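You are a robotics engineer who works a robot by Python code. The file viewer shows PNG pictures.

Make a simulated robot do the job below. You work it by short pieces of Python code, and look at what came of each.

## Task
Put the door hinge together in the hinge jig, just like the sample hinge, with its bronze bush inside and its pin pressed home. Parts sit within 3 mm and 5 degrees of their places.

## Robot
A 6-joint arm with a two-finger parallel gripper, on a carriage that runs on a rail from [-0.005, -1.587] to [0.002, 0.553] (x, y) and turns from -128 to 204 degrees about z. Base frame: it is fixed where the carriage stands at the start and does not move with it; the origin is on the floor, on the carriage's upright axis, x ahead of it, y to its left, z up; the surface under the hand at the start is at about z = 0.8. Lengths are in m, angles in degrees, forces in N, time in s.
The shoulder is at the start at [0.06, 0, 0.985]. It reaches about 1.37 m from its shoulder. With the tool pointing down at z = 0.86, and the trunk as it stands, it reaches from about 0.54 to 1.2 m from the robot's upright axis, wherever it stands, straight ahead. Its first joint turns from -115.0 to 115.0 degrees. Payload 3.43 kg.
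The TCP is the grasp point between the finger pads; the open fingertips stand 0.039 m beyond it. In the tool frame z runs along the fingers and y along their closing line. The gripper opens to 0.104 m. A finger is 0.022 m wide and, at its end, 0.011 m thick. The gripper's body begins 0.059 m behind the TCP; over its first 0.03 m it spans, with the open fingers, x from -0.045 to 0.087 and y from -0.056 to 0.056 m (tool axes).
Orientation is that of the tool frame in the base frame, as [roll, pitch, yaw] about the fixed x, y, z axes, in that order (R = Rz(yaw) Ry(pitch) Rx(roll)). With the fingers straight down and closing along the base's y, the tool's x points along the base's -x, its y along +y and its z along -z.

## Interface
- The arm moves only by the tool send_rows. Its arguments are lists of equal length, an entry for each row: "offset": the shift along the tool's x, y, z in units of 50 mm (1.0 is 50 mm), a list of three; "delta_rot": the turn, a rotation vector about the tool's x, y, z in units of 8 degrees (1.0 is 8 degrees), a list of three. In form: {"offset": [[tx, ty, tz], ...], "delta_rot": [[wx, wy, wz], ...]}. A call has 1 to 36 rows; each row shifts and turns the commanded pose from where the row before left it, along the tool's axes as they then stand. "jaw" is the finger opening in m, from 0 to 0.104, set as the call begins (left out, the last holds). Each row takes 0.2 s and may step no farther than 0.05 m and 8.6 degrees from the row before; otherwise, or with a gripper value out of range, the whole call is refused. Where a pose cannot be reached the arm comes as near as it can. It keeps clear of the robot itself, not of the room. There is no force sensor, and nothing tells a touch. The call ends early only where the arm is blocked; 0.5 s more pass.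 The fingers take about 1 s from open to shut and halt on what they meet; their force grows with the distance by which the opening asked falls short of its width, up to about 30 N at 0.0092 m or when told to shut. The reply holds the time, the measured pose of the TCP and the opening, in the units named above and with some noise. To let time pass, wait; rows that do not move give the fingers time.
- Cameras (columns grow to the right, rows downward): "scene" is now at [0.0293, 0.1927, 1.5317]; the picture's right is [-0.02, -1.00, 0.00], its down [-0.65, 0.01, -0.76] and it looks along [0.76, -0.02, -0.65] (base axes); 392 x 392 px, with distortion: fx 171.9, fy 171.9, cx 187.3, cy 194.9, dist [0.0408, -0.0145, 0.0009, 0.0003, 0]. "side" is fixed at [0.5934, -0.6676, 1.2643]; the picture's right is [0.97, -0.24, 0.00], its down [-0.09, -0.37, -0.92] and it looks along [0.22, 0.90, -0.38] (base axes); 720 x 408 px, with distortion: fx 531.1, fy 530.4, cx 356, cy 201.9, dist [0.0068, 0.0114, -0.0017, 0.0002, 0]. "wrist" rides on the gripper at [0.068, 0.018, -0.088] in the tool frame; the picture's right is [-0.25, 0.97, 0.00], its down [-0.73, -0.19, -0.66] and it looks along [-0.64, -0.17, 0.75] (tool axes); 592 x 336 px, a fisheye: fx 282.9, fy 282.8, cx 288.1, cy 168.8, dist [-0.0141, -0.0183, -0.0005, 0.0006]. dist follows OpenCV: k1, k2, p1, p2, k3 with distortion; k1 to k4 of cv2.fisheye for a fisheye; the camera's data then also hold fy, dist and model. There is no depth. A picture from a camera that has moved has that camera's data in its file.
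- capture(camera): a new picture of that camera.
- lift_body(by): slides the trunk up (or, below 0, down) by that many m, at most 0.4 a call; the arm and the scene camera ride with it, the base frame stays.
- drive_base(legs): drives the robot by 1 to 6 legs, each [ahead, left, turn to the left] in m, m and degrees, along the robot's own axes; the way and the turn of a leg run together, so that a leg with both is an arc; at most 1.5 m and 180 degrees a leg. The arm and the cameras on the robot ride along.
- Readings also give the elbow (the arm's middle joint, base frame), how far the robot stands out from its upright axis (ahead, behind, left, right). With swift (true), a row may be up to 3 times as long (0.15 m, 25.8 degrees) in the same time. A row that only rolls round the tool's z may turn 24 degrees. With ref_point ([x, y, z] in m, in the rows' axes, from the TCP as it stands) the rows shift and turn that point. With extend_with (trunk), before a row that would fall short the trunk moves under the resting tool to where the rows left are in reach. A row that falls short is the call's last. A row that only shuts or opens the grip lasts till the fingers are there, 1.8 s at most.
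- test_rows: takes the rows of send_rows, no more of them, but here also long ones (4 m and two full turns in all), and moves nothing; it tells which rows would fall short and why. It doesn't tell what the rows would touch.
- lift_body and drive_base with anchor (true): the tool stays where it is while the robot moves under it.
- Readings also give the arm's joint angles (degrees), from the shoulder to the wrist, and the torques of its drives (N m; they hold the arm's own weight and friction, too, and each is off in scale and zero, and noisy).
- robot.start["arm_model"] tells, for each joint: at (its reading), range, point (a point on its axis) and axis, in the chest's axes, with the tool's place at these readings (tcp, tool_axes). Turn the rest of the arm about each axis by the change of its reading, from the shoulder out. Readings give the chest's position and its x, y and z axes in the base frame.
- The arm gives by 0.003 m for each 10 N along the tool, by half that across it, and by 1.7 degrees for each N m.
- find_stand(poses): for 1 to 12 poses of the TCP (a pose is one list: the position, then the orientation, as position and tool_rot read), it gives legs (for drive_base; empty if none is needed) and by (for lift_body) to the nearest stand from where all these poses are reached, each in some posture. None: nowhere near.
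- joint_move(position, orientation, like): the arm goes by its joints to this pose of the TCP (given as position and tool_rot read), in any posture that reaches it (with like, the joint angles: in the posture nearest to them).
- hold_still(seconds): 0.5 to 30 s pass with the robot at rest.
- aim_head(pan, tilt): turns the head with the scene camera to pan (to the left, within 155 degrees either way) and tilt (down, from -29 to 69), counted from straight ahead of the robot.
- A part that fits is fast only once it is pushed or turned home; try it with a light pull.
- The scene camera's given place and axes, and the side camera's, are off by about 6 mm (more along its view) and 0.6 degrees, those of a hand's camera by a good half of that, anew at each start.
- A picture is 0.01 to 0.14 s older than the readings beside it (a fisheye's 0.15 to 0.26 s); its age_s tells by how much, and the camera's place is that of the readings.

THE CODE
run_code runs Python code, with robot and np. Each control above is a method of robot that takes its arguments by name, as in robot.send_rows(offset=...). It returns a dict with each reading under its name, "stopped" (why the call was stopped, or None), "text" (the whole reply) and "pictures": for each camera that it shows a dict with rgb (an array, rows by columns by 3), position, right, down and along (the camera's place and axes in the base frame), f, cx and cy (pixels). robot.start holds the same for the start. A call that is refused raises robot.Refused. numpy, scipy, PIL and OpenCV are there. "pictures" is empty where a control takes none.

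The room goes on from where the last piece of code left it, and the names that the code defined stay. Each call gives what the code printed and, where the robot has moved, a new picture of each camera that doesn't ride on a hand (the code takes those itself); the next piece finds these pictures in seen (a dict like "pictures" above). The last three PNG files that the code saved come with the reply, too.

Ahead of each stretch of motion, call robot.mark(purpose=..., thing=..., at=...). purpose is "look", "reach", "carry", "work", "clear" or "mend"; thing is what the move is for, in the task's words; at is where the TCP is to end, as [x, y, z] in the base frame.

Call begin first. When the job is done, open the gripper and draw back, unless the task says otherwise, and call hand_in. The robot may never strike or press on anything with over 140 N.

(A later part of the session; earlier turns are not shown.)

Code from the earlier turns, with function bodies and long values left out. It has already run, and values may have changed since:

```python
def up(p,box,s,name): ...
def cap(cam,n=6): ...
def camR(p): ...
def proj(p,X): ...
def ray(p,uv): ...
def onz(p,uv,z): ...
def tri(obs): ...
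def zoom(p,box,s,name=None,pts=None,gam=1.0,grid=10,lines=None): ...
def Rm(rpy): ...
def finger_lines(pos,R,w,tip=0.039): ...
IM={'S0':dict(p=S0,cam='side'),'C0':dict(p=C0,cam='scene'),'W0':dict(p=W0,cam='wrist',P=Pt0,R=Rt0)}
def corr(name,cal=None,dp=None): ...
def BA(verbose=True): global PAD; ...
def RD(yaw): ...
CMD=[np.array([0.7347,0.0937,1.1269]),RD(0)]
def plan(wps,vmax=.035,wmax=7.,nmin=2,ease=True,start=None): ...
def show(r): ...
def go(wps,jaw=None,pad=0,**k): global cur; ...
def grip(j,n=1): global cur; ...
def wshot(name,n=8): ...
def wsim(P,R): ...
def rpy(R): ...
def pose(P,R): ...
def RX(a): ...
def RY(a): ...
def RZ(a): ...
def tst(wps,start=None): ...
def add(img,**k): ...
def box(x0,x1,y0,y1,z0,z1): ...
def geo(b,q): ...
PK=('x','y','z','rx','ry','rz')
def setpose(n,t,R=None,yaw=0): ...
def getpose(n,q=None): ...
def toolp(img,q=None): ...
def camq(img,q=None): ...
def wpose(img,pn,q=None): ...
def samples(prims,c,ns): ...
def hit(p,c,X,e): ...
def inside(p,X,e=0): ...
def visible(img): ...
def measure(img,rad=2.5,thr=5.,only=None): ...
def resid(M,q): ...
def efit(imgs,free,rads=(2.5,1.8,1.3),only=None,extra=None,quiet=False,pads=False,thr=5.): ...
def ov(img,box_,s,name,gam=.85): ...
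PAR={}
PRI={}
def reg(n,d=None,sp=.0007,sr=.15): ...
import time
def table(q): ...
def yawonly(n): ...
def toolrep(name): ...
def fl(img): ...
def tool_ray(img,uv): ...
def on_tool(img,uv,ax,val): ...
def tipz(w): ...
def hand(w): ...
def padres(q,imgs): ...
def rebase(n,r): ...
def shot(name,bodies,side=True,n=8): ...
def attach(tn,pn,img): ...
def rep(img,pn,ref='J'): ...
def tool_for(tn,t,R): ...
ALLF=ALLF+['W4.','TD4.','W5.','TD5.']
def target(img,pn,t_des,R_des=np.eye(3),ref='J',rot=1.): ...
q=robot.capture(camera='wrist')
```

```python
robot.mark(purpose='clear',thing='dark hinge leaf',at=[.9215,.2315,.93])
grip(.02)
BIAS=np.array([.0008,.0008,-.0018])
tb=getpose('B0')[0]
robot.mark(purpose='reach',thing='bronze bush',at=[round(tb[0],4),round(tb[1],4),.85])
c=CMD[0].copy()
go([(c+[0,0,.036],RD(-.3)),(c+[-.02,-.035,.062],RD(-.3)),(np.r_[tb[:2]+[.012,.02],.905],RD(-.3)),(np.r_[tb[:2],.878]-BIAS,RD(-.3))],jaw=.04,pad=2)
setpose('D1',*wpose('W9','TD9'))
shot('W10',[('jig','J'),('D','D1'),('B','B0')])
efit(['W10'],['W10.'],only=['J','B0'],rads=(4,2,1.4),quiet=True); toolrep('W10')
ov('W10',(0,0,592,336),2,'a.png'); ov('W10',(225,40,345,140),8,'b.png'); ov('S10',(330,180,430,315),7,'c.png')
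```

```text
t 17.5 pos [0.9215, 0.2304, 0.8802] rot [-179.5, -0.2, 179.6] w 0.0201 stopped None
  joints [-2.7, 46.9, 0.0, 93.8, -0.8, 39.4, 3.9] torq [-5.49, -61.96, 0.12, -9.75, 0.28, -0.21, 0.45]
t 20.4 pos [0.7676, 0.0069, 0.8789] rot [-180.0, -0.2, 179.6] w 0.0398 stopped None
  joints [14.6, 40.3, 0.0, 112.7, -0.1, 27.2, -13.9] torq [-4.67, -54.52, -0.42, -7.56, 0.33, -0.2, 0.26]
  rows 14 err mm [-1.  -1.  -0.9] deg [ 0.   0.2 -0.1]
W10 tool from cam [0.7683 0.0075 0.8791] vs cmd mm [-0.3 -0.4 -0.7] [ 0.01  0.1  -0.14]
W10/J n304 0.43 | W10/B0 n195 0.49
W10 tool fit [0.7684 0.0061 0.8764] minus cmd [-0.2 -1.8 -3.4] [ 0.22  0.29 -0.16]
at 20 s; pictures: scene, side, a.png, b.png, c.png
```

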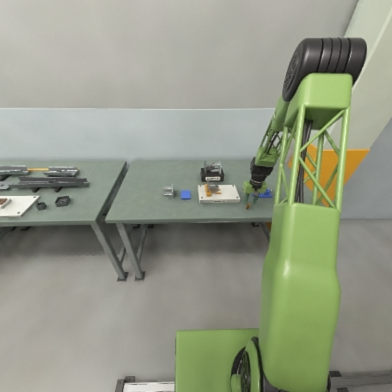

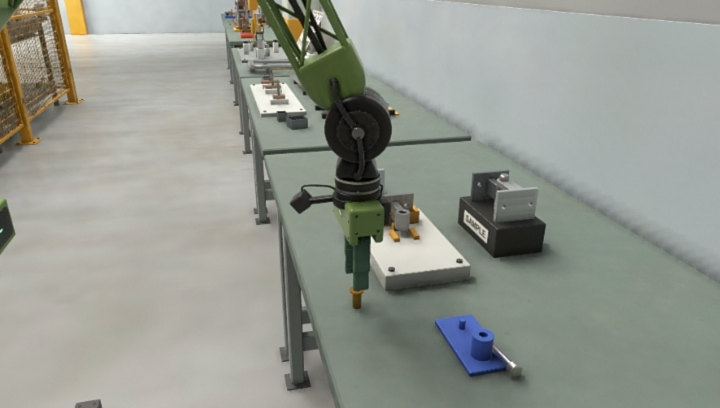

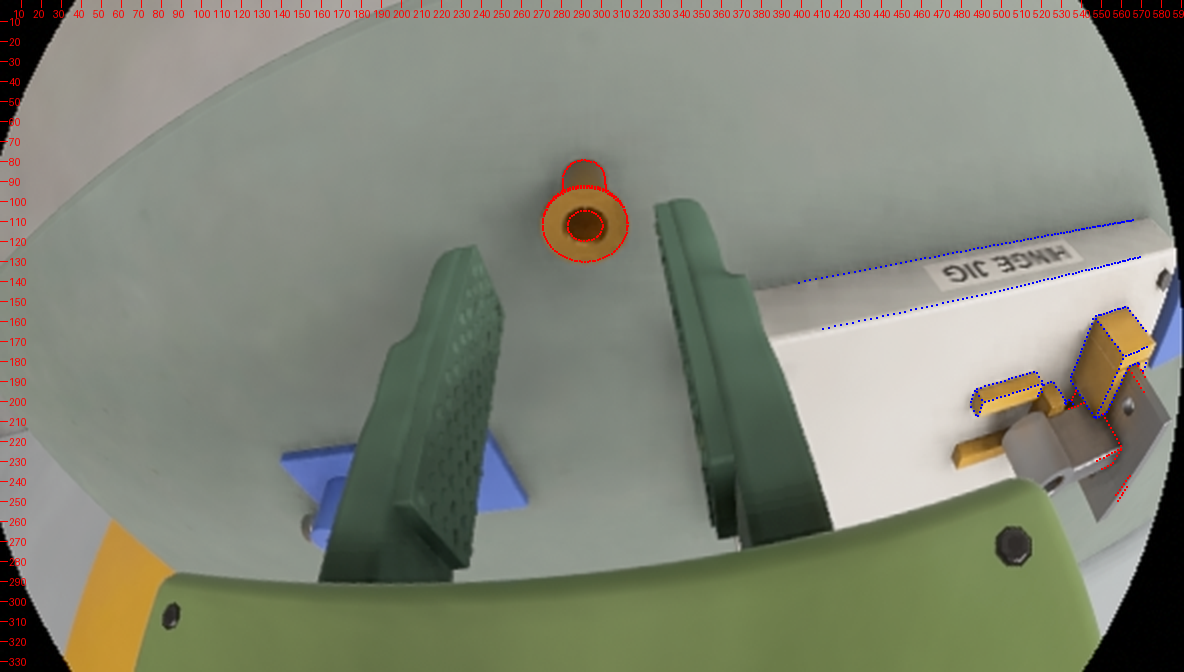

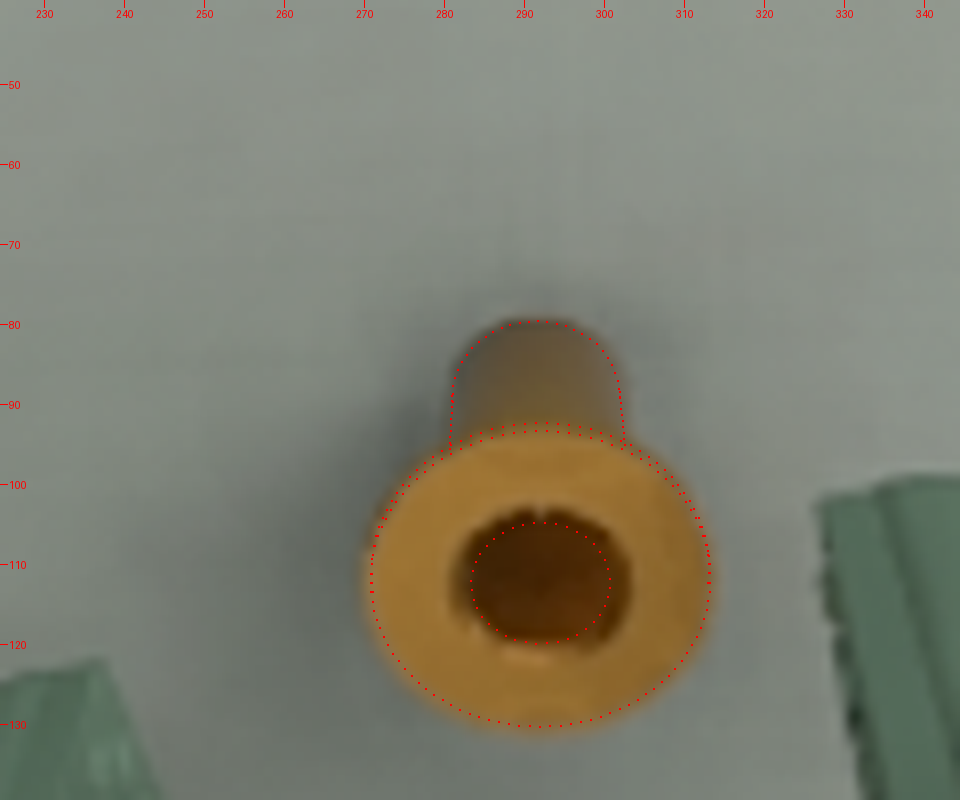

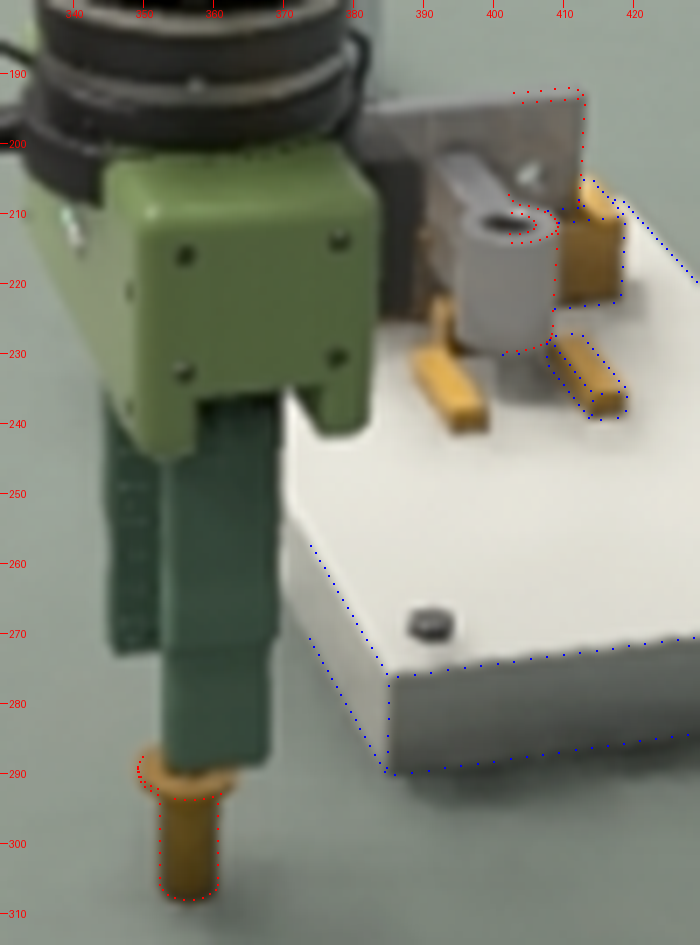

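```python
def hand(w):
    d=PAR['pad_s']*(.104-w)
    return [box(-.0115,.0115,w/2,w/2+.012,-.07,.0395-d),box(-.0115,.0115,-w/2-.012,-w/2,-.07,.0395-d),box(-.0125,.0125,w/2+.003,w/2+.02,-.07,.014-d),box(-.0125,.0125,-w/2-.02,-w/2-.003,-.07,.014-d),box(-.026,.026,-.056,.056,-.115,-.057),('cyl',0,0,.036,-.25,-.11)]
for n in('W2','W3','W5'):
    for i,k in enumerate(PK): PRI[n+'.'+k]=(0,.0015 if i<3 else np.radians(.3))
PAR['b_r']=.0056; PAR['b_R']=.0114; PAR['b_f']=.002
IM['W10']['skip']=['D1']
ALLF=ALLF+['W8.','TD8.','W9.','TD9.','W10.']
t0=time.time()
efit(['S0','W0','W1','W2','W3','W4','W5','W8','S8','W9','W10'],ALLF,extra=table,pads=True,rads=(2,1.3))
print(time.time()-t0)
for n in('W4','W8','W9','W10'): toolrep(n)
rep('W9','TD9')
ov('W10',(225,40,345,140),8,'b.png'); ov('S0',(340,275,375,315),20,'c.png')
```

```text
S0/J n339 0.10 | S0/D0 n52 0.23 | S0/L0 n43 0.28 | S0/B0 n44 0.44 | S0/K0 n15 0.12 | W0/J n355 0.18 | W0/D0 n141 0.17 | W0/L0 n103 0.14 | W0/B0 n93 0.22 | W0/K0 n31 0.18 | W1/J n497 0.19 | W1/D0 n157 0.19 | W1/L0 n11 0.03 | W1/B0 n82 0.22 | W1/K0 n76 0.23 | W2/J n622 0.14 | W2/D0 n264 0.17 | W2/L0 n199 0.15 | W2/K0 n113 0.17 | W3/J n184 0.11 | W3/D0 n386 0.28 | W3/L0 n53 0.17 | W3/K0 n105 0.20 | W4/J n149 0.09 | W4/TD4 n457 0.28 | W4/L0 n29 0.11 | W4/K0 n109 0.22 | W5/J n540 0.11 | W5/TD5 n490 0.22 | W5/K0 n124 0.23 | W5/L0 n52 0.10 | W8/J n561 0.09 | W8/TD8 n495 0.27 | W8/K0 n138 0.20 | W8/L0 n38 0.10 | S8/J n336 0.10 | S8/TD8 n33 0.37 | S8/K0 n31 0.25 | S8/L0 n49 0.30 | W9/J n682 0.14 | W9/TD9 n445 0.28 | W9/K0 n157 0.25 | W10/J n319 0.20 | W10/B0 n281 0.16
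j_w 74.81(0.13), j_y0 -192.46(0.33), j_y1 58.03(0.11), j_th 27.73(0.15), j_a 39.51(0.17), j_b 4.90(0.05), j_t 9.03(0.06), j_te 8.40(0.18), j_h 25.80(0.15), j_s 8.95(0.22), j_dz -1.96(0.12), st_w 11.76(0.09), st_y0 -38.43(0.12), st_y1 -28.11(0.11), st_h 13.17(0.24), r_i 14.49(0.06), r_o 23.97(0.08), r_y0 -82.18(0.17), r_y1 -45.99(0.11), r_h 7.51(0.13), d_w 37.83(0.10), d_t 3.99(0.02), d_h 58.50(0.33), d_wt 6.15(0.03), d_L 51.86(0.13), d_R 12.97(0.04), d_r 7.30(0.03), d_z0 13.49(0.31), d_z1 44.75(0.29), l_w 39.81(0.16), l_t 4.09(0.15), l_L 49.74(0.48), l_h 58.02(0.27), l_R 13.32(0.13), l_r 4.54(0.38), l_z0 -2.70(1.69), l_z1 10.29(0.63), l_z2 47.90(0.71), l_z3 57.66(0.38), b_R 11.33(0.05), b_f 0.10(0.15), b_o 6.95(0.11), b_h 30.11(0.31), b_r 5.73(0.07), k_w 39.30(0.09), k_l 29.56(0.07), k_h 12.11(0.13), pad_x 10.62(0.09), pad_y 0.76(0.11), pad_z0 -29.88(0.67), pad_z1 39.05(0.63), pad_s 184.32(2.31), side.x 2.32(1.52), side.y -2.42(1.14), side.z -2.39(1.85), side.rx -0.12(0.05), side.ry 0.34(0.09), side.rz 0.22(0.07), wrist.x 0.54(0.15), wrist.y -3.47(0.45), wrist.z 0.66(0.59), wrist.rx 0.48(0.06), wrist.ry 0.04(0.07), wrist.rz -0.39(0.06), W0.x 0.52(0.45), W0.y 0.44(0.48), W0.z -0.07(0.45), W0.rx -0.04(0.07), W0.ry 0.10(0.08), W0.rz -0.05(0.06), W1.x 0.50(0.45), W1.y 0.73(0.48), W1.z 0.19(0.46), W1.rx -0.05(0.07), W1.ry 0.10(0.07), W1.rz -0.09(0.06), W2.x -0.25(0.37), W2.y 0.30(0.39), W2.z 0.97(0.36), W2.rx 0.23(0.08), W2.ry 0.17(0.09), W2.rz 0.13(0.06), W3.x -0.35(0.40), W3.y -0.16(0.40), W3.z 0.33(0.36), W3.rx 0.14(0.10), W3.ry 0.10(0.11), W3.rz 0.16(0.07), J.x 900.76(0.39), J.y 231.97(0.33), J.z 829.18(0.78), J.rz -0.21(0.08), D0.x 835.25(0.39), D0.y 327.55(0.39), D0.z 801.05(0.82), D0.rx -0.84(0.17), D0.ry 0.13(0.13), D0.rz 97.43(0.11), L0.x 910.29(0.63), L0.y 508.76(0.83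), L0.z 801.46(0.82), L0.rz 2.17(0.26), K0.x 900.71(0.45), K0.y 374.88(0.45), K0.z 801.10(0.81), K0.rz -0.17(0.13), B0.x 769.51(0.47), B0.y 8.90(0.47), B0.z 831.45(0.81), W4.x -0.35(0.40), W4.y -1.04(0.38), W4.z 0.12(0.40), W4.rx 0.24(0.09), W4.ry 0.02(0.11), W4.rz 0.04(0.06), TD4.x 21.10(0.23), TD4.y 0.09(0.13), TD4.z 52.82(0.75), TD4.rx -0.03(0.10), TD4.ry -0.56(0.13), TD4.rz 0.03(0.10), W5.x -0.31(0.37), W5.y 0.43(0.35), W5.z 0.02(0.32), W5.rx -0.19(0.05), W5.ry 0.11(0.09), W5.rz 0.44(0.05), TD5.x 20.97(0.23), TD5.y 0.21(0.12), TD5.z 52.90(0.74), TD5.rx 0.47(0.09), TD5.ry -0.23(0.11), TD5.rz -0.22(0.10), W8.x -0.35(0.35), W8.y 0.12(0.35), W8.z 0.81(0.33), W8.rx -0.03(0.05), W8.ry -0.07(0.07), W8.rz -0.05(0.05), TD8.x 21.05(0.23), TD8.y 0.36(0.12), TD8.z 52.78(0.74), TD8.rx -0.02(0.09), TD8.ry 0.10(0.12), TD8.rz 0.00(0.10), W9.x -0.35(0.35), W9.y 0.03(0.35), W9.z -1.12(0.33), W9.rx 0.09(0.05), W9.ry 0.08(0.07), W9.rz 0.01(0.05), TD9.x 21.16(0.26), TD9.y -0.14(0.25), TD9.z 53.25(0.78), TD9.rx 0.35(0.17), TD9.ry 0.42(0.13), TD9.rz -0.03(0.10), W10.x 0.10(0.46), W10.y -0.45(0.45), W10.z -0.56(0.44), W10.rx 0.04(0.08), W10.ry 0.20(0.10), W10.rz -0.02(0.07)
183.70749378204346
W4 tool fit [0.8322 0.3491 0.8538] minus cmd [-0.3  0.8 -3. ] [ 0.03  0.11 -0.2 ]
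W8 tool fit [0.9213 0.2318 0.9022] minus cmd [ 0.9  1.  -1.4] [0.31 0.02 0.16]
W9 tool fit [0.9214 0.2317 0.8834] minus cmd [0.7 1.1 1.1] [0.34 0.16 0.21]
W10 tool fit [0.7683 0.0065 0.8777] minus cmd [-0.3 -1.4 -2.1] [ 0.04  0.35 -0.14]
TD9 in J [-0.69 -0.31  1.09] rot [ 0.07  0.7  -0.01]
at 20 s; pictures: b.png, c.png
```

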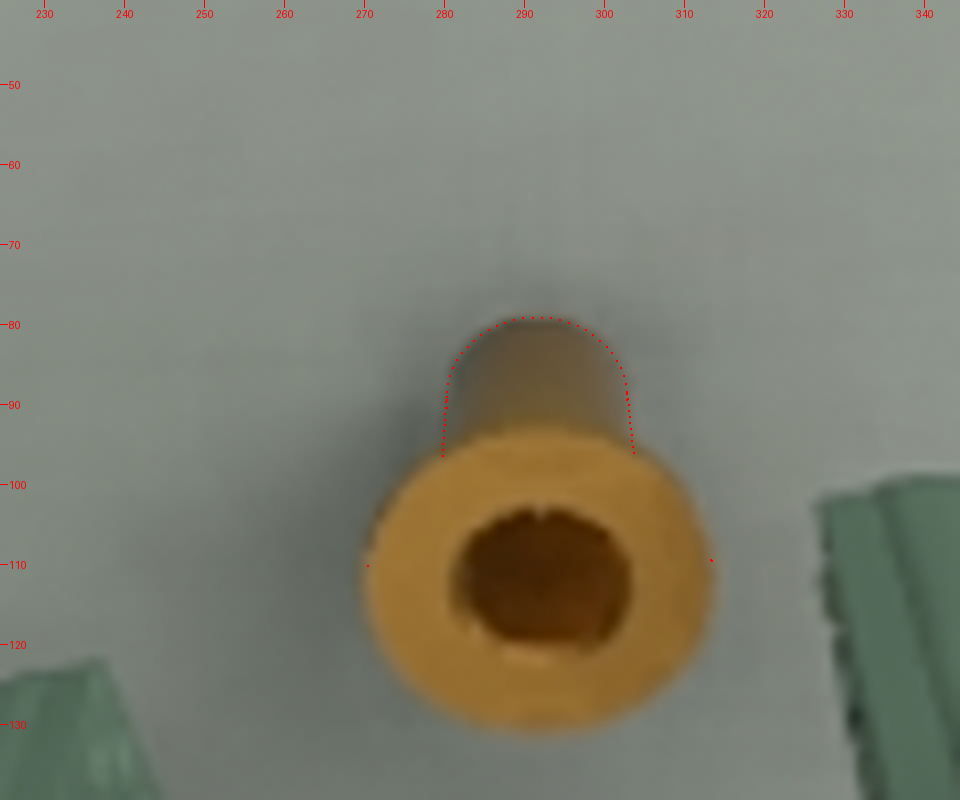

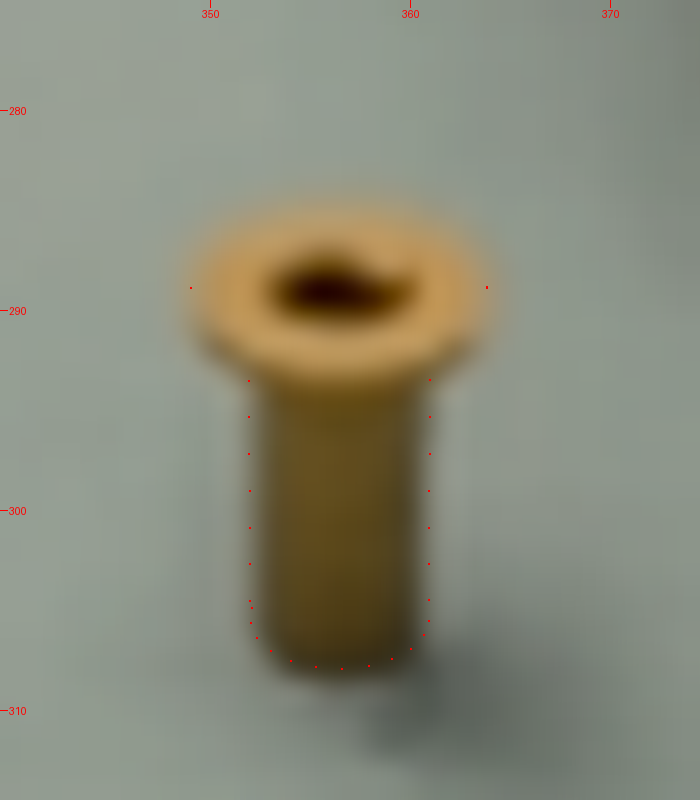

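```python
PAR['b_f']=.002; PAR['B0.z']+=.0003; PAR['b_h']=.0312
efit(['S0','W0','W1','W10'],['B0.x','B0.y','B0.z','b_R','b_o','b_h','b_r'],only=['B0'],rads=(1.5,1.2))
ov('W10',(255,70,330,140),12,'b.png'); ov('S0',(340,275,375,315),20,'c.png')
P,R=toolp('W10'); print(R.T@(getpose('B0')[0]-P),getpose('B0')[0]-P, tipz(.04),tipz(.023))
```

```text
S0/B0 n36 0.30 | W0/B0 n74 0.24 | W1/B0 n64 0.26 | W10/B0 n183 0.20
B0.x 769.59(0.12), B0.y 8.87(0.05), B0.z 831.56(0.23), b_R 11.23(0.05), b_o 6.80(0.12), b_h 31.02(0.40), b_r 5.82(0.06)
[-0.00154882  0.00229901  0.04616656] [ 0.00128786  0.00232237 -0.04617341] 0.027252243455658402 0.024118806779623886
at 20 s; pictures: b.png, c.png
```

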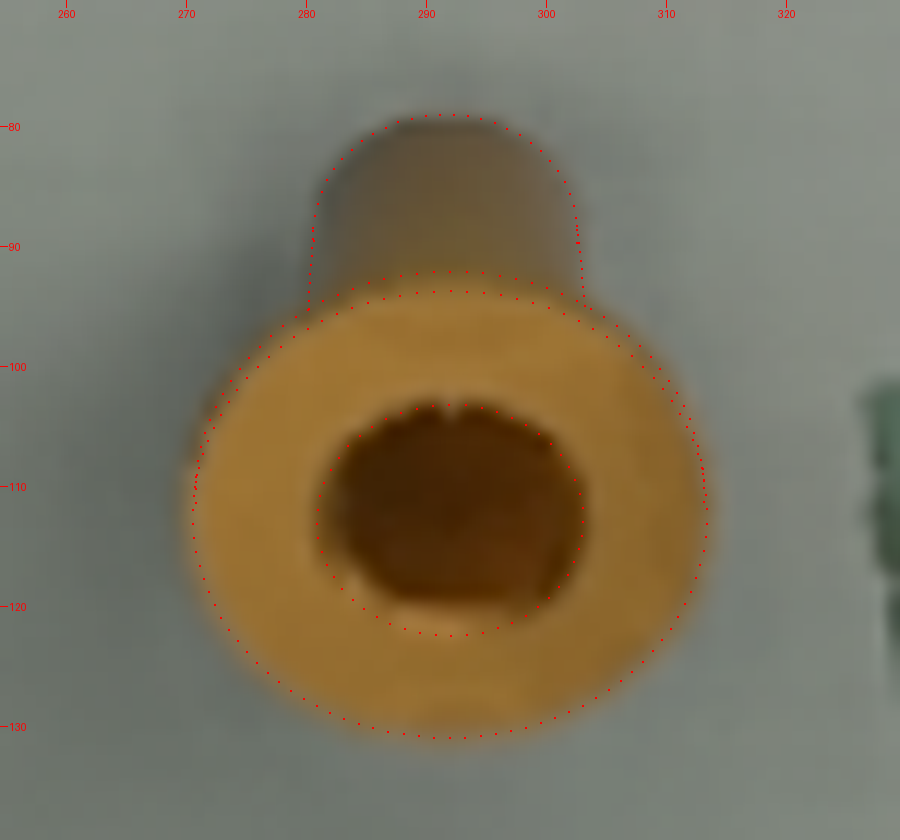

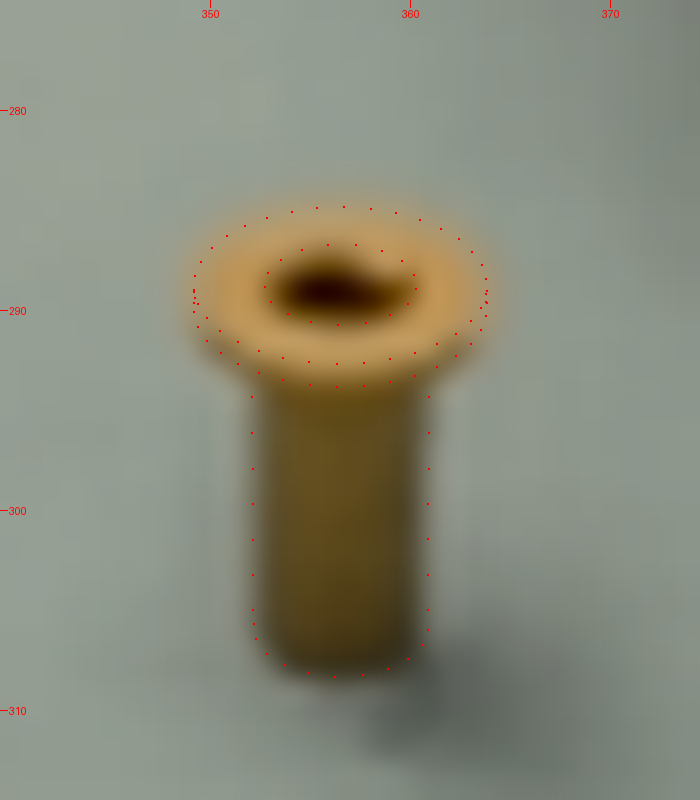

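```python
P,R=toolp('W10'); d=getpose('B0')[0]+[0,0,.0241-.0047]-P
go([(CMD[0]+d,RY(-.25)@CMD[1])],jaw=.034,vmax=.012,pad=2)
shot('W11',[('jig','J'),('B','B0')])
attach('TB1','B0','W11'); IM['W11']['bodies']=[('jig','J'),('B','TB1')]; IM['S11']['bodies']=IM['W11']['bodies']
efit(['W11'],['TB1.x','TB1.y','TB1.z'],only=['TB1'],rads=(4,2,1.4))
ov('W11',(215,70,365,190),7,'b.png'); ov('S11',(335,265,380,315),16,'c.png')
```

```text
t 21.9 pos [0.7704, 0.0103, 0.852] rot [180.0, 0.3, 179.6] w 0.034 stopped None
  joints [14.4, 42.2, 0.0, 113.4, 0.2, 24.2, -13.9] torq [-4.98, -55.71, 0.64, -6.65, 0.41, -0.06, 0.26]
  rows 7 err mm [ 0.5  0.1 -1. ] deg [-0.   -0.05 -0.1 ]
W11 tool from cam [0.7716 0.0104 0.8525] vs cmd mm [ 1.7  0.1 -0.5] [-0.03 -0.1  -0.12]
W11/TB1 n214 0.21
TB1.x 0.33(0.18), TB1.y -1.76(0.06), TB1.z 19.00(0.27)
at 22 s; pictures: scene, side, b.png, c.png
```

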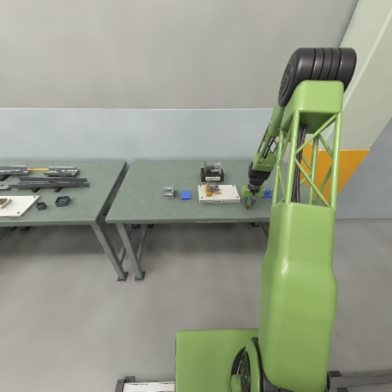

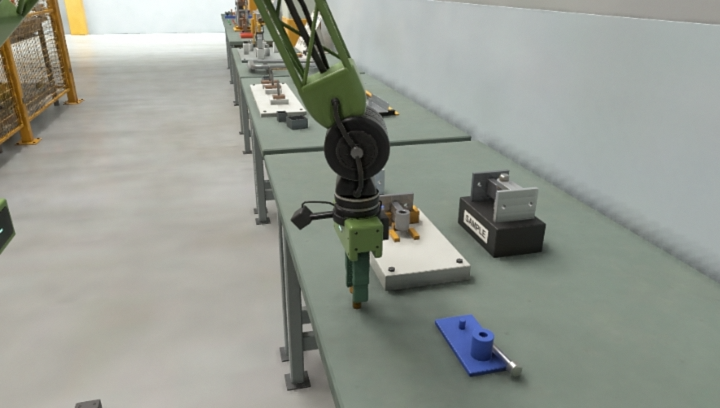

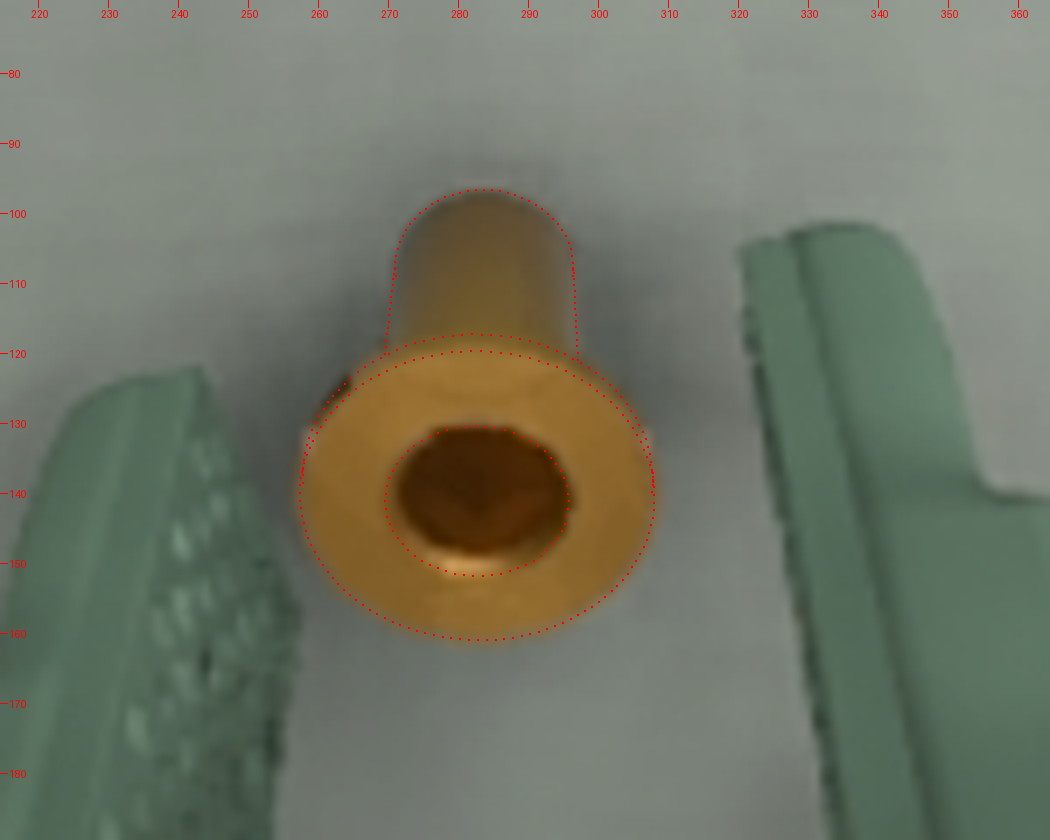

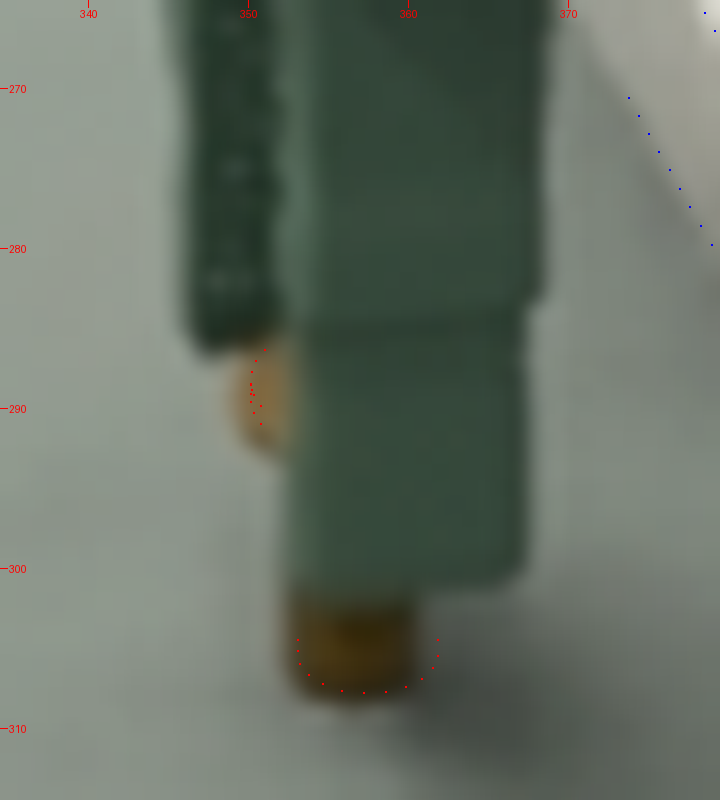

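```python
go([(CMD[0]+[-.0002,-.0012,.0002],CMD[1])],nmin=1,ease=False,pad=2)
setpose('TB2',*getpose('TB1')); PAR['TB2.y']=0
shot('W12',[('jig','J'),('B','TB2')],side=False)
efit(['W12'],['TB2.x','TB2.y','TB2.z'],only=['TB2'],rads=(4,2,1.4))
```

```text
t 22.6 pos [0.7695, 0.0086, 0.852] rot [180.0, 0.3, 179.6] w 0.034 stopped None
  joints [14.5, 42.2, 0.0, 113.3, 0.2, 24.3, -14.0] torq [-5.46, -54.69, 0.37, -6.69, 0.4, -0.19, 0.45]
  rows 3 err mm [-0.2 -0.4 -1.2] deg [-0.   -0.05 -0.1 ]
W12 tool from cam [0.7702 0.0099 0.8536] vs cmd mm [0.5 0.8 0.4] [-0.11  0.04 -0.2 ]
W12/TB2 n212 0.23
TB2.x 0.43(0.18), TB2.y -0.02(0.05), TB2.z 19.19(0.27)
at 23 s; pictures: scene, side
```

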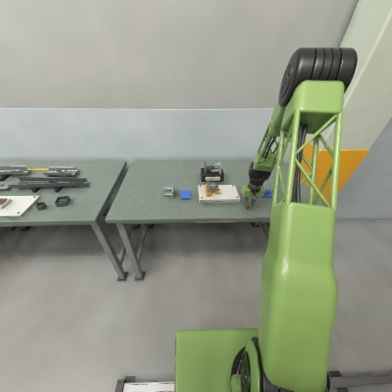

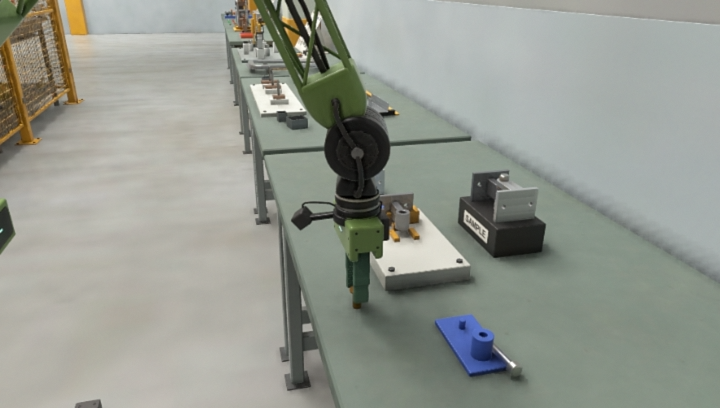

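```python
grip(.016)
setpose('TB3',*getpose('TB2'))
shot('W13',[('jig','J'),('B','TB3')])
efit(['W13'],['TB3.x','TB3.y','TB3.z','TB3.rx','TB3.ry'],only=['TB3'],rads=(3,2,1.4))
ov('W13',(215,70,365,190),7,'b.png')
```

```text
t 23.4 pos [0.7695, 0.0086, 0.8519] rot [180.0, 0.3, 179.6] w 0.0229 stopped None
  joints [14.5, 42.2, 0.0, 113.3, 0.2, 24.3, -14.0] torq [-4.95, -55.1, -0.35, -6.39, 0.23, -0.22, 0.48]
W13 tool from cam [0.7702 0.0099 0.8535] vs cmd mm [0.4 0.8 0.3] [-0.11  0.04 -0.19]
W13/TB3 n176 0.23
TB3.x -0.27(0.26), TB3.y -0.09(0.09), TB3.z 20.06(0.35), TB3.rx -0.03(0.23), TB3.ry 0.37(0.26)
at 23 s; pictures: scene, side, b.png
```

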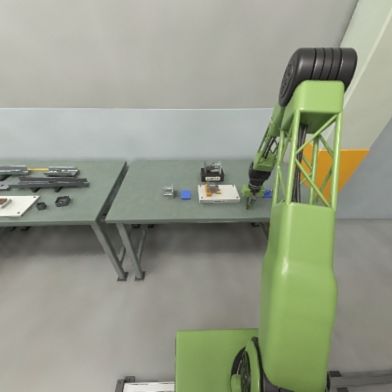

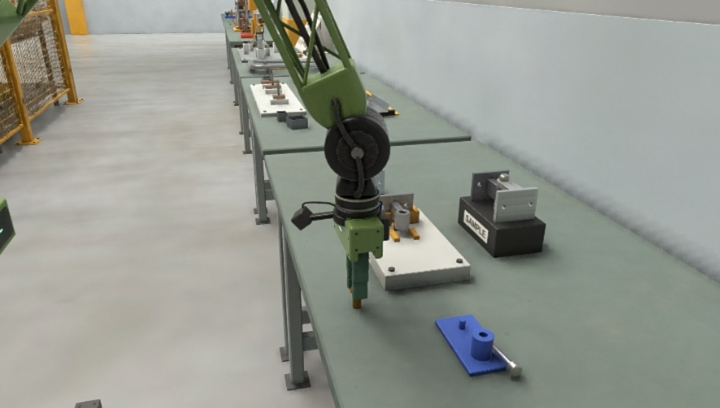

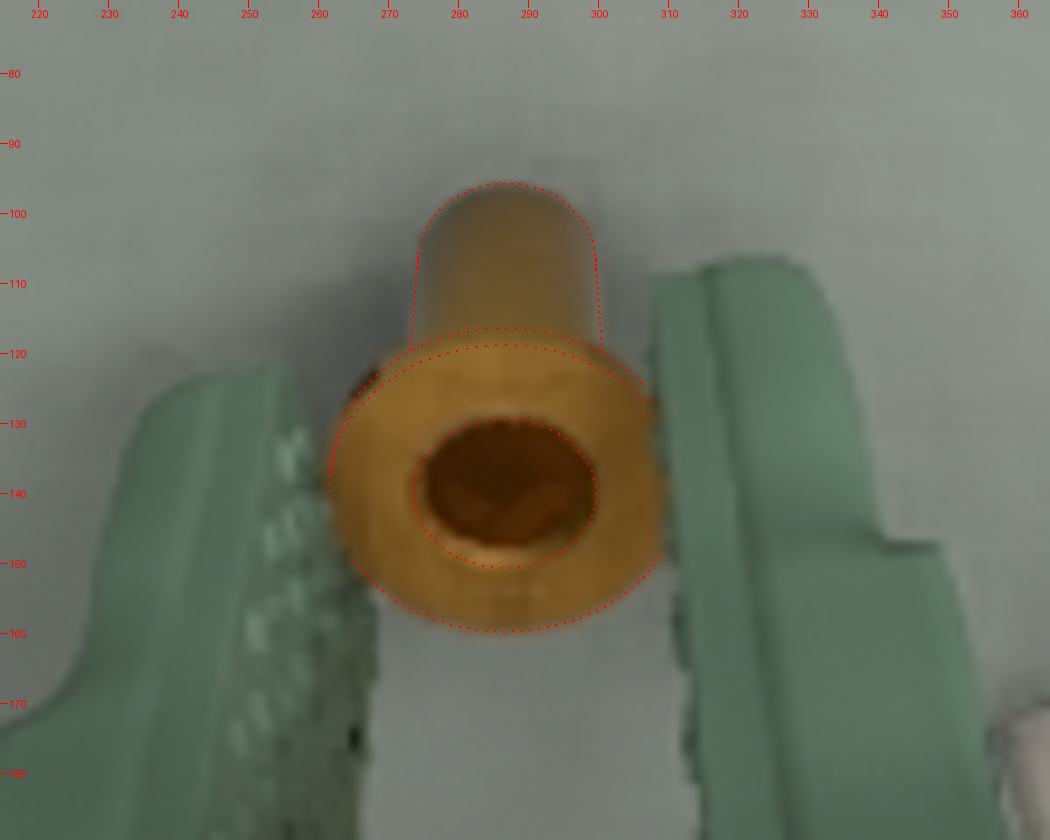

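```python
setpose('D1',*wpose('W9','TD9'))
t,R=getpose('D1'); bar=t+R@[0,-PAR['d_L'],PAR['d_z1']]; print(bar)
robot.mark(purpose='carry',thing='bronze bush',at=(bar+[0,0,.025]).round(4).tolist())
BIAS=np.array([.0007,.0009,-.0016])
c=CMD[0].copy(); Rr=CMD[1].copy(); e=bar+[0,0,.0505+.010]-BIAS
go([(c+[.002,.003,.03],Rr),(c+[.035,.045,.075],Rr),(e+[-.014,-.018,.008],Rr),(e,Rr)],vmax=.03,pad=2)
setpose('TB4',*getpose('TB3'))
shot('W14',[('jig','J'),('D','D1'),('B','TB4')])
efit(['W14'],['W14.'],only=['J'],rads=(3,2,1.4),quiet=True); toolrep('W14')
efit(['W14','S14'],['W14.','D1.','TB4.x','TB4.y','TB4.z','TB4.rx','TB4.ry'],rads=(2.5,1.4)); rep('W14','D1'); rep('W14','TB4','D1')
ov('W14',(190,20,420,190),5,'b.png'); ov('S14',(365,160,435,245),12,'c.png')
```

```text
[0.90041675 0.17975133 0.87495439]
t 26.2 pos [0.9001, 0.1788, 0.935] rot [180.0, 0.3, 179.6] w 0.0229 stopped None
  joints [0.9, 42.3, 0.0, 96.3, 0.0, 41.1, -0.3] torq [-4.82, -59.0, 0.09, -10.51, 0.4, -0.39, 0.39]
  rows 13 err mm [ 0.4 -0.1 -2.1] deg [-0.   -0.05 -0.1 ]
W14 tool from cam [0.8998 0.18   0.9375] vs cmd mm [0.1 1.1 0.5] [-0.02 -0.18 -0.12]
W14/J n583 0.16
W14 tool fit [0.9    0.1793 0.9353] minus cmd [ 0.3  0.4 -1.8] [-0.11 -0.06 -0.12]
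W14/J n587 0.16 | W14/D1 n310 0.29 | W14/TB4 n183 0.20 | S14/J n332 0.11 | S14/D1 n23 0.34 | S14/TB4 n10 0.81
W14.x -0.20(0.12), W14.y 0.12(0.09), W14.z -0.28(0.08), W14.rx -0.10(0.04), W14.ry 0.04(0.06), W14.rz -0.01(0.03), D1.x 900.11(0.25), D1.y 231.57(0.18), D1.z 829.80(0.31), D1.rx -0.39(0.23), D1.ry -0.17(0.26), D1.rz -0.00(0.11), TB4.x 0.11(0.20), TB4.y -0.01(0.07), TB4.z 19.57(0.29), TB4.rx -0.06(0.21), TB4.ry 0.07(0.23)
D1 in J [-0.65 -0.41  0.63] rot [-0.32  0.52 -0.01]
TB4 in D1 [ -0.68 -52.77  85.62] rot [ 0.32 -0.09  0.22]
at 26 s; pictures: scene, side, b.png, c.png
```

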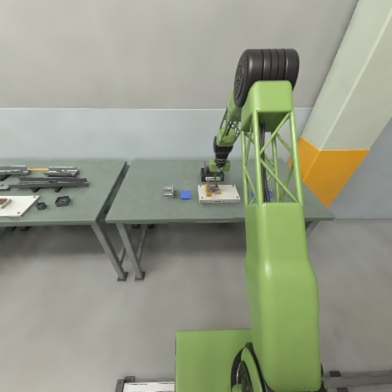

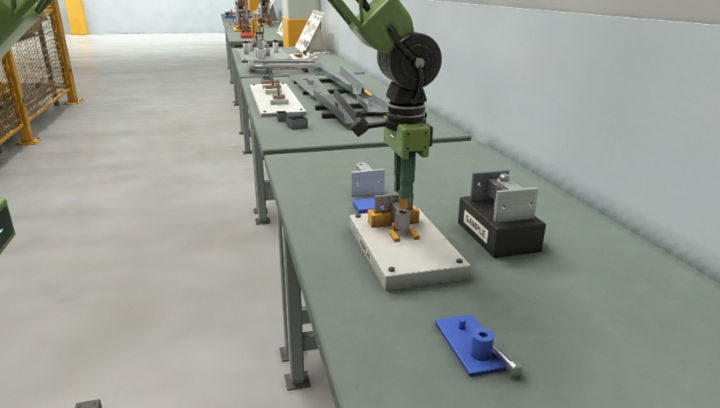

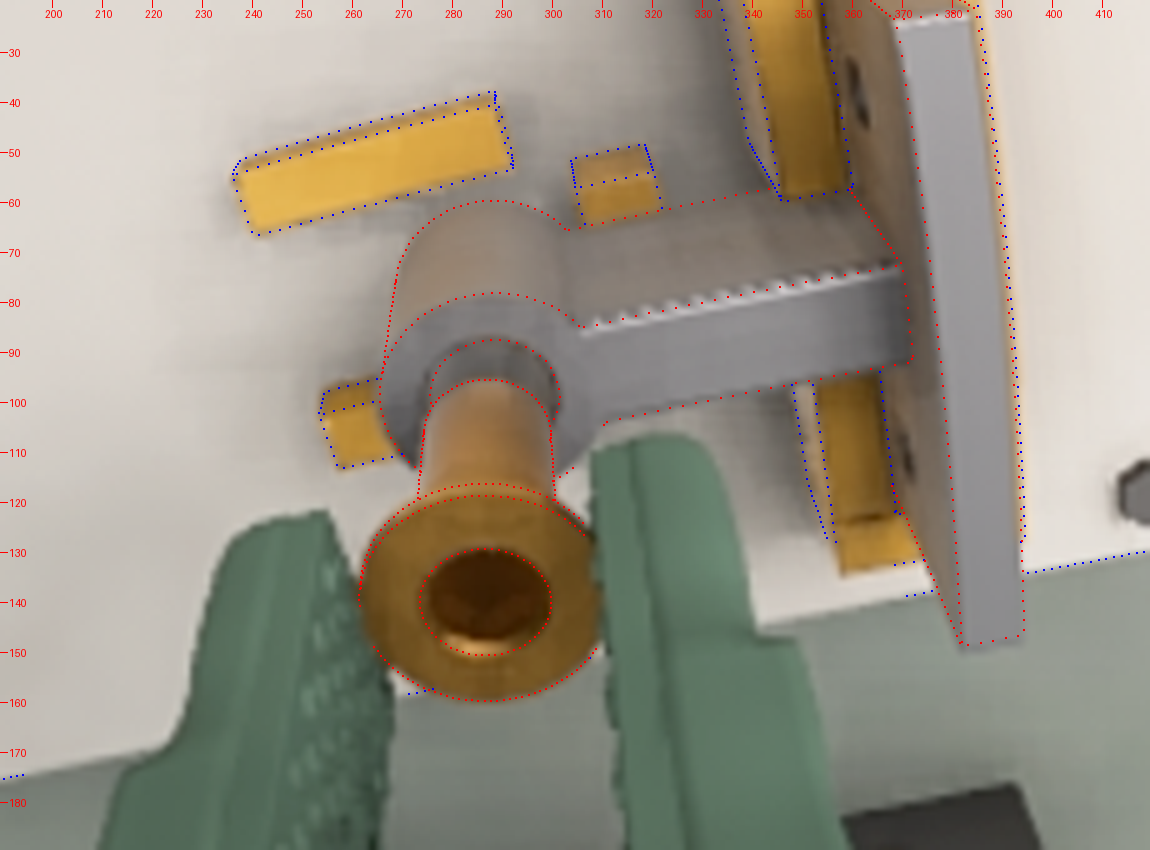

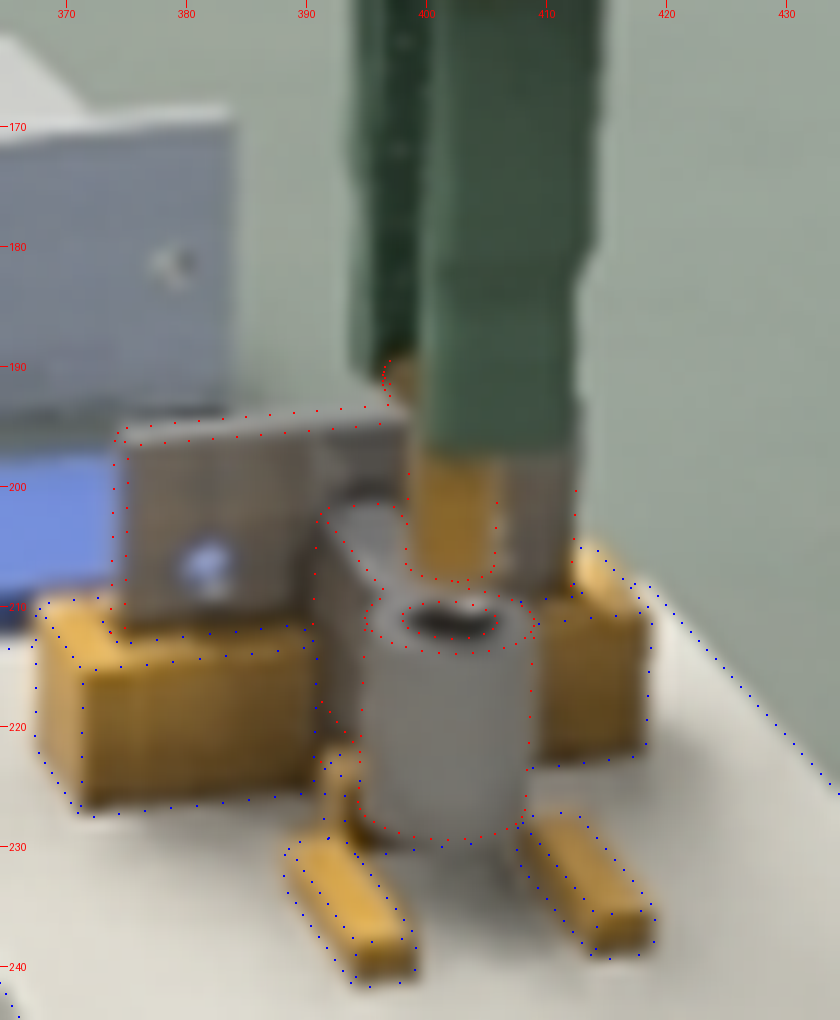

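```python
go([(CMD[0]+[.0003,.0005,-.0085],CMD[1])],nmin=2,pad=2)
setpose('TB5',*getpose('TB4'))
shot('W15',[('jig','J'),('D','D1'),('B','TB5')],n=12)
efit(['W15'],['W15.'],only=['J'],rads=(3,2,1.4),quiet=True); toolrep('W15')
efit(['W14','W15','S14','S15'],['W14.','W15.','D1.','TB5.x','TB5.y','TB5.z','TB5.rx','TB5.ry'],rads=(2,1.4),quiet=True); rep('W15','D1'); rep('W15','TB5','D1')
ov('W15',(245,55,330,140),11,'b.png',gam=.7); ov('S15',(385,190,420,235),20,'c.png')
```

```text
t 27.2 pos [0.8998, 0.1791, 0.9273] rot [180.0, 0.3, 179.6] w 0.0229 stopped None
  joints [0.9, 42.8, 0.0, 96.4, 0.0, 40.5, -0.3] torq [-4.65, -59.03, 0.46, -10.53, 0.34, -0.28, 0.36]
  rows 5 err mm [-0.2 -0.3 -1.3] deg [-0.   -0.05 -0.1 ]
W15 tool from cam [0.8997 0.1807 0.9278] vs cmd mm [-0.3  1.4 -0.7] [ 0.    0.07 -0.18]
W15/J n616 0.15
W15 tool fit [0.9002 0.1796 0.9262] minus cmd [ 0.2  0.3 -2.3] [-0.13  0.04 -0.13]
W14/J n585 0.16 | W14/D1 n309 0.26 | W14/TB4 n186 0.20 | W15/J n625 0.15 | W15/D1 n301 0.24 | W15/TB5 n150 0.22 | S14/J n332 0.11 | S14/D1 n22 0.39 | S14/TB4 n10 0.84 | S15/J n330 0.10 | S15/D1 n21 0.41 | S15/TB5 n9 0.57
D1 in J [-0.69 -0.62  0.57] rot [-0.52  0.61  0.04]
TB5 in D1 [ -0.23 -52.51  75.92] rot [ 0.56 -0.01  0.16]
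at 27 s; pictures: scene, side, b.png, c.png
```

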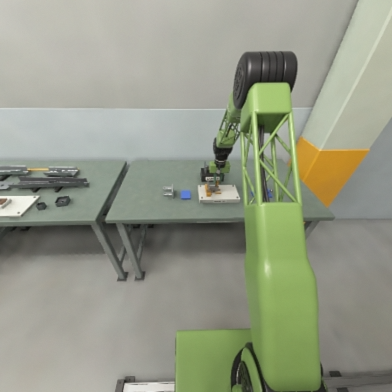

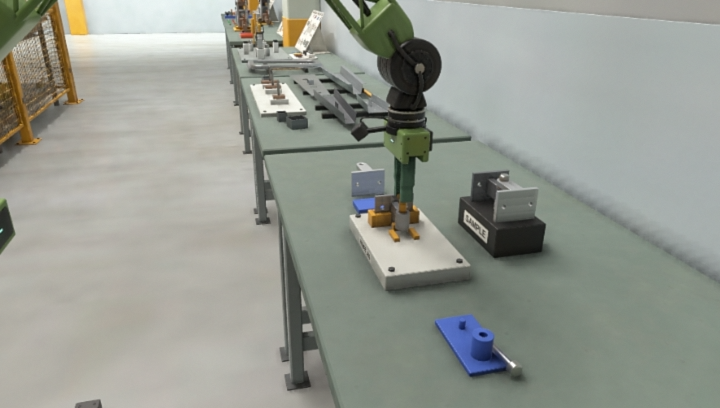

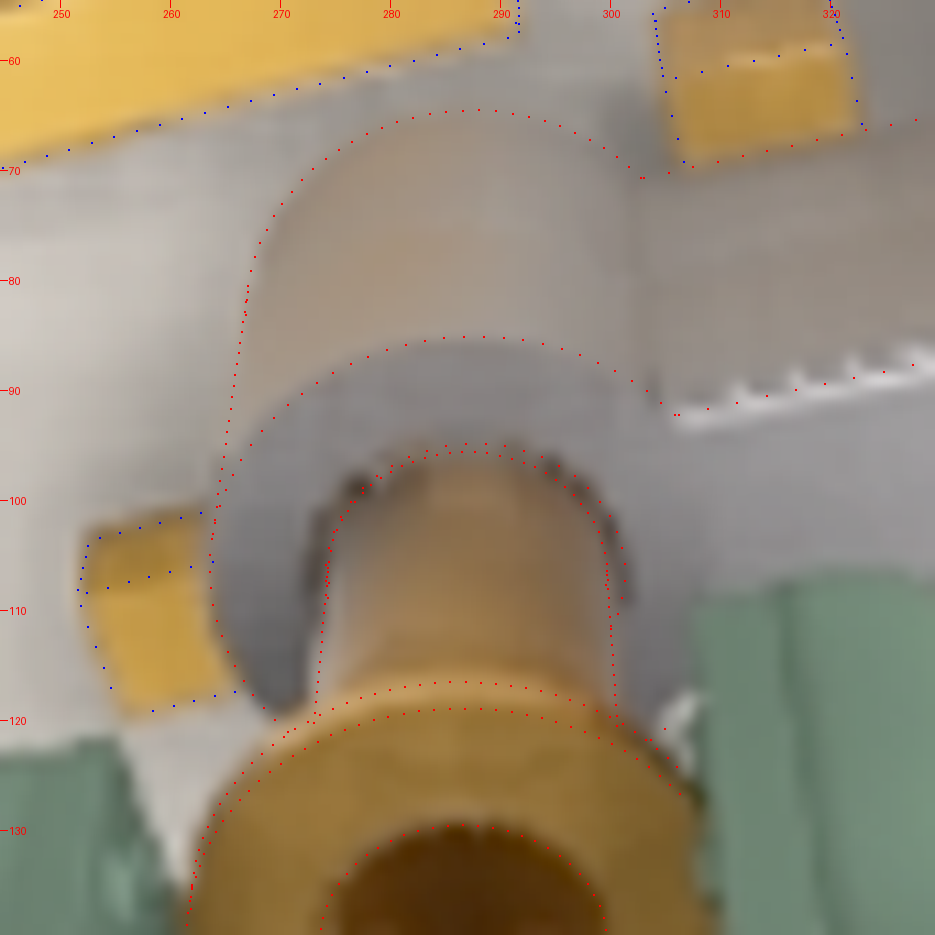

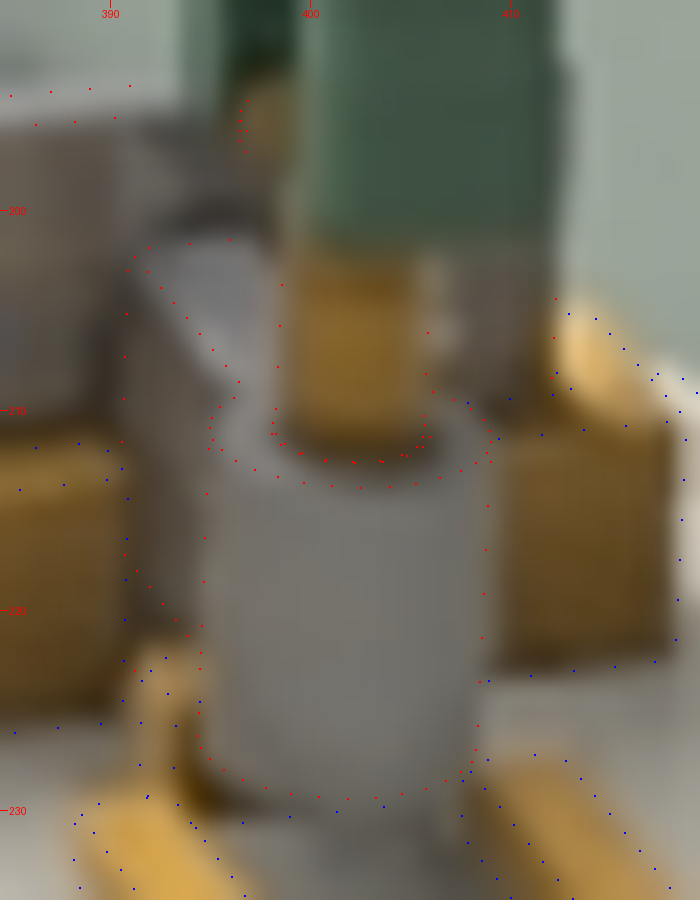

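```python
go([(CMD[0]+[0,.0002,-.010],CMD[1])],vmax=.005,pad=2)
setpose('TB6',*getpose('TB5'))
shot('W16',[('jig','J'),('D','D1'),('B','TB6')])
efit(['W16'],['W16.'],only=['J'],rads=(3,2,1.4),quiet=True); toolrep('W16')
efit(['W16'],['TB6.x','TB6.y','TB6.z','TB6.rx','TB6.ry'],only=['TB6'],rads=(3,1.4)); rep('W16','TB6','D1')
ov('W16',(235,60,340,170),9,'b.png',gam=.7)
```

```text
t 28.7 pos [0.902, 0.181, 0.9174] rot [-179.9, 0.3, 179.6] w 0.0229 stopped None
  joints [0.8, 43.4, 0.0, 96.6, -0.2, 39.8, -0.1] torq [-6.48, -60.21, -0.11, -10.0, 0.52, -0.12, 0.39]
  rows 7 err mm [ 2.   1.4 -1.2] deg [-0.1  -0.05 -0.1 ]
W16 tool from cam [0.9005 0.1792 0.9182] vs cmd mm [ 0.5 -0.3 -0.3] [-0.14  0.01 -0.18]
W16/J n591 0.14
W16 tool fit [0.901  0.1802 0.9172] minus cmd [ 1.   0.7 -1.3] [-0.23  0.01 -0.14]
W16/TB6 n146 0.23
TB6.x 0.35(0.38), TB6.y 0.08(0.13), TB6.z 19.32(0.59), TB6.rx -0.16(0.41), TB6.ry 0.29(0.74)
TB6 in D1 [  0.13 -51.75  67.69] rot [0.64 0.29 0.14]
at 29 s; pictures: scene, side, b.png
```

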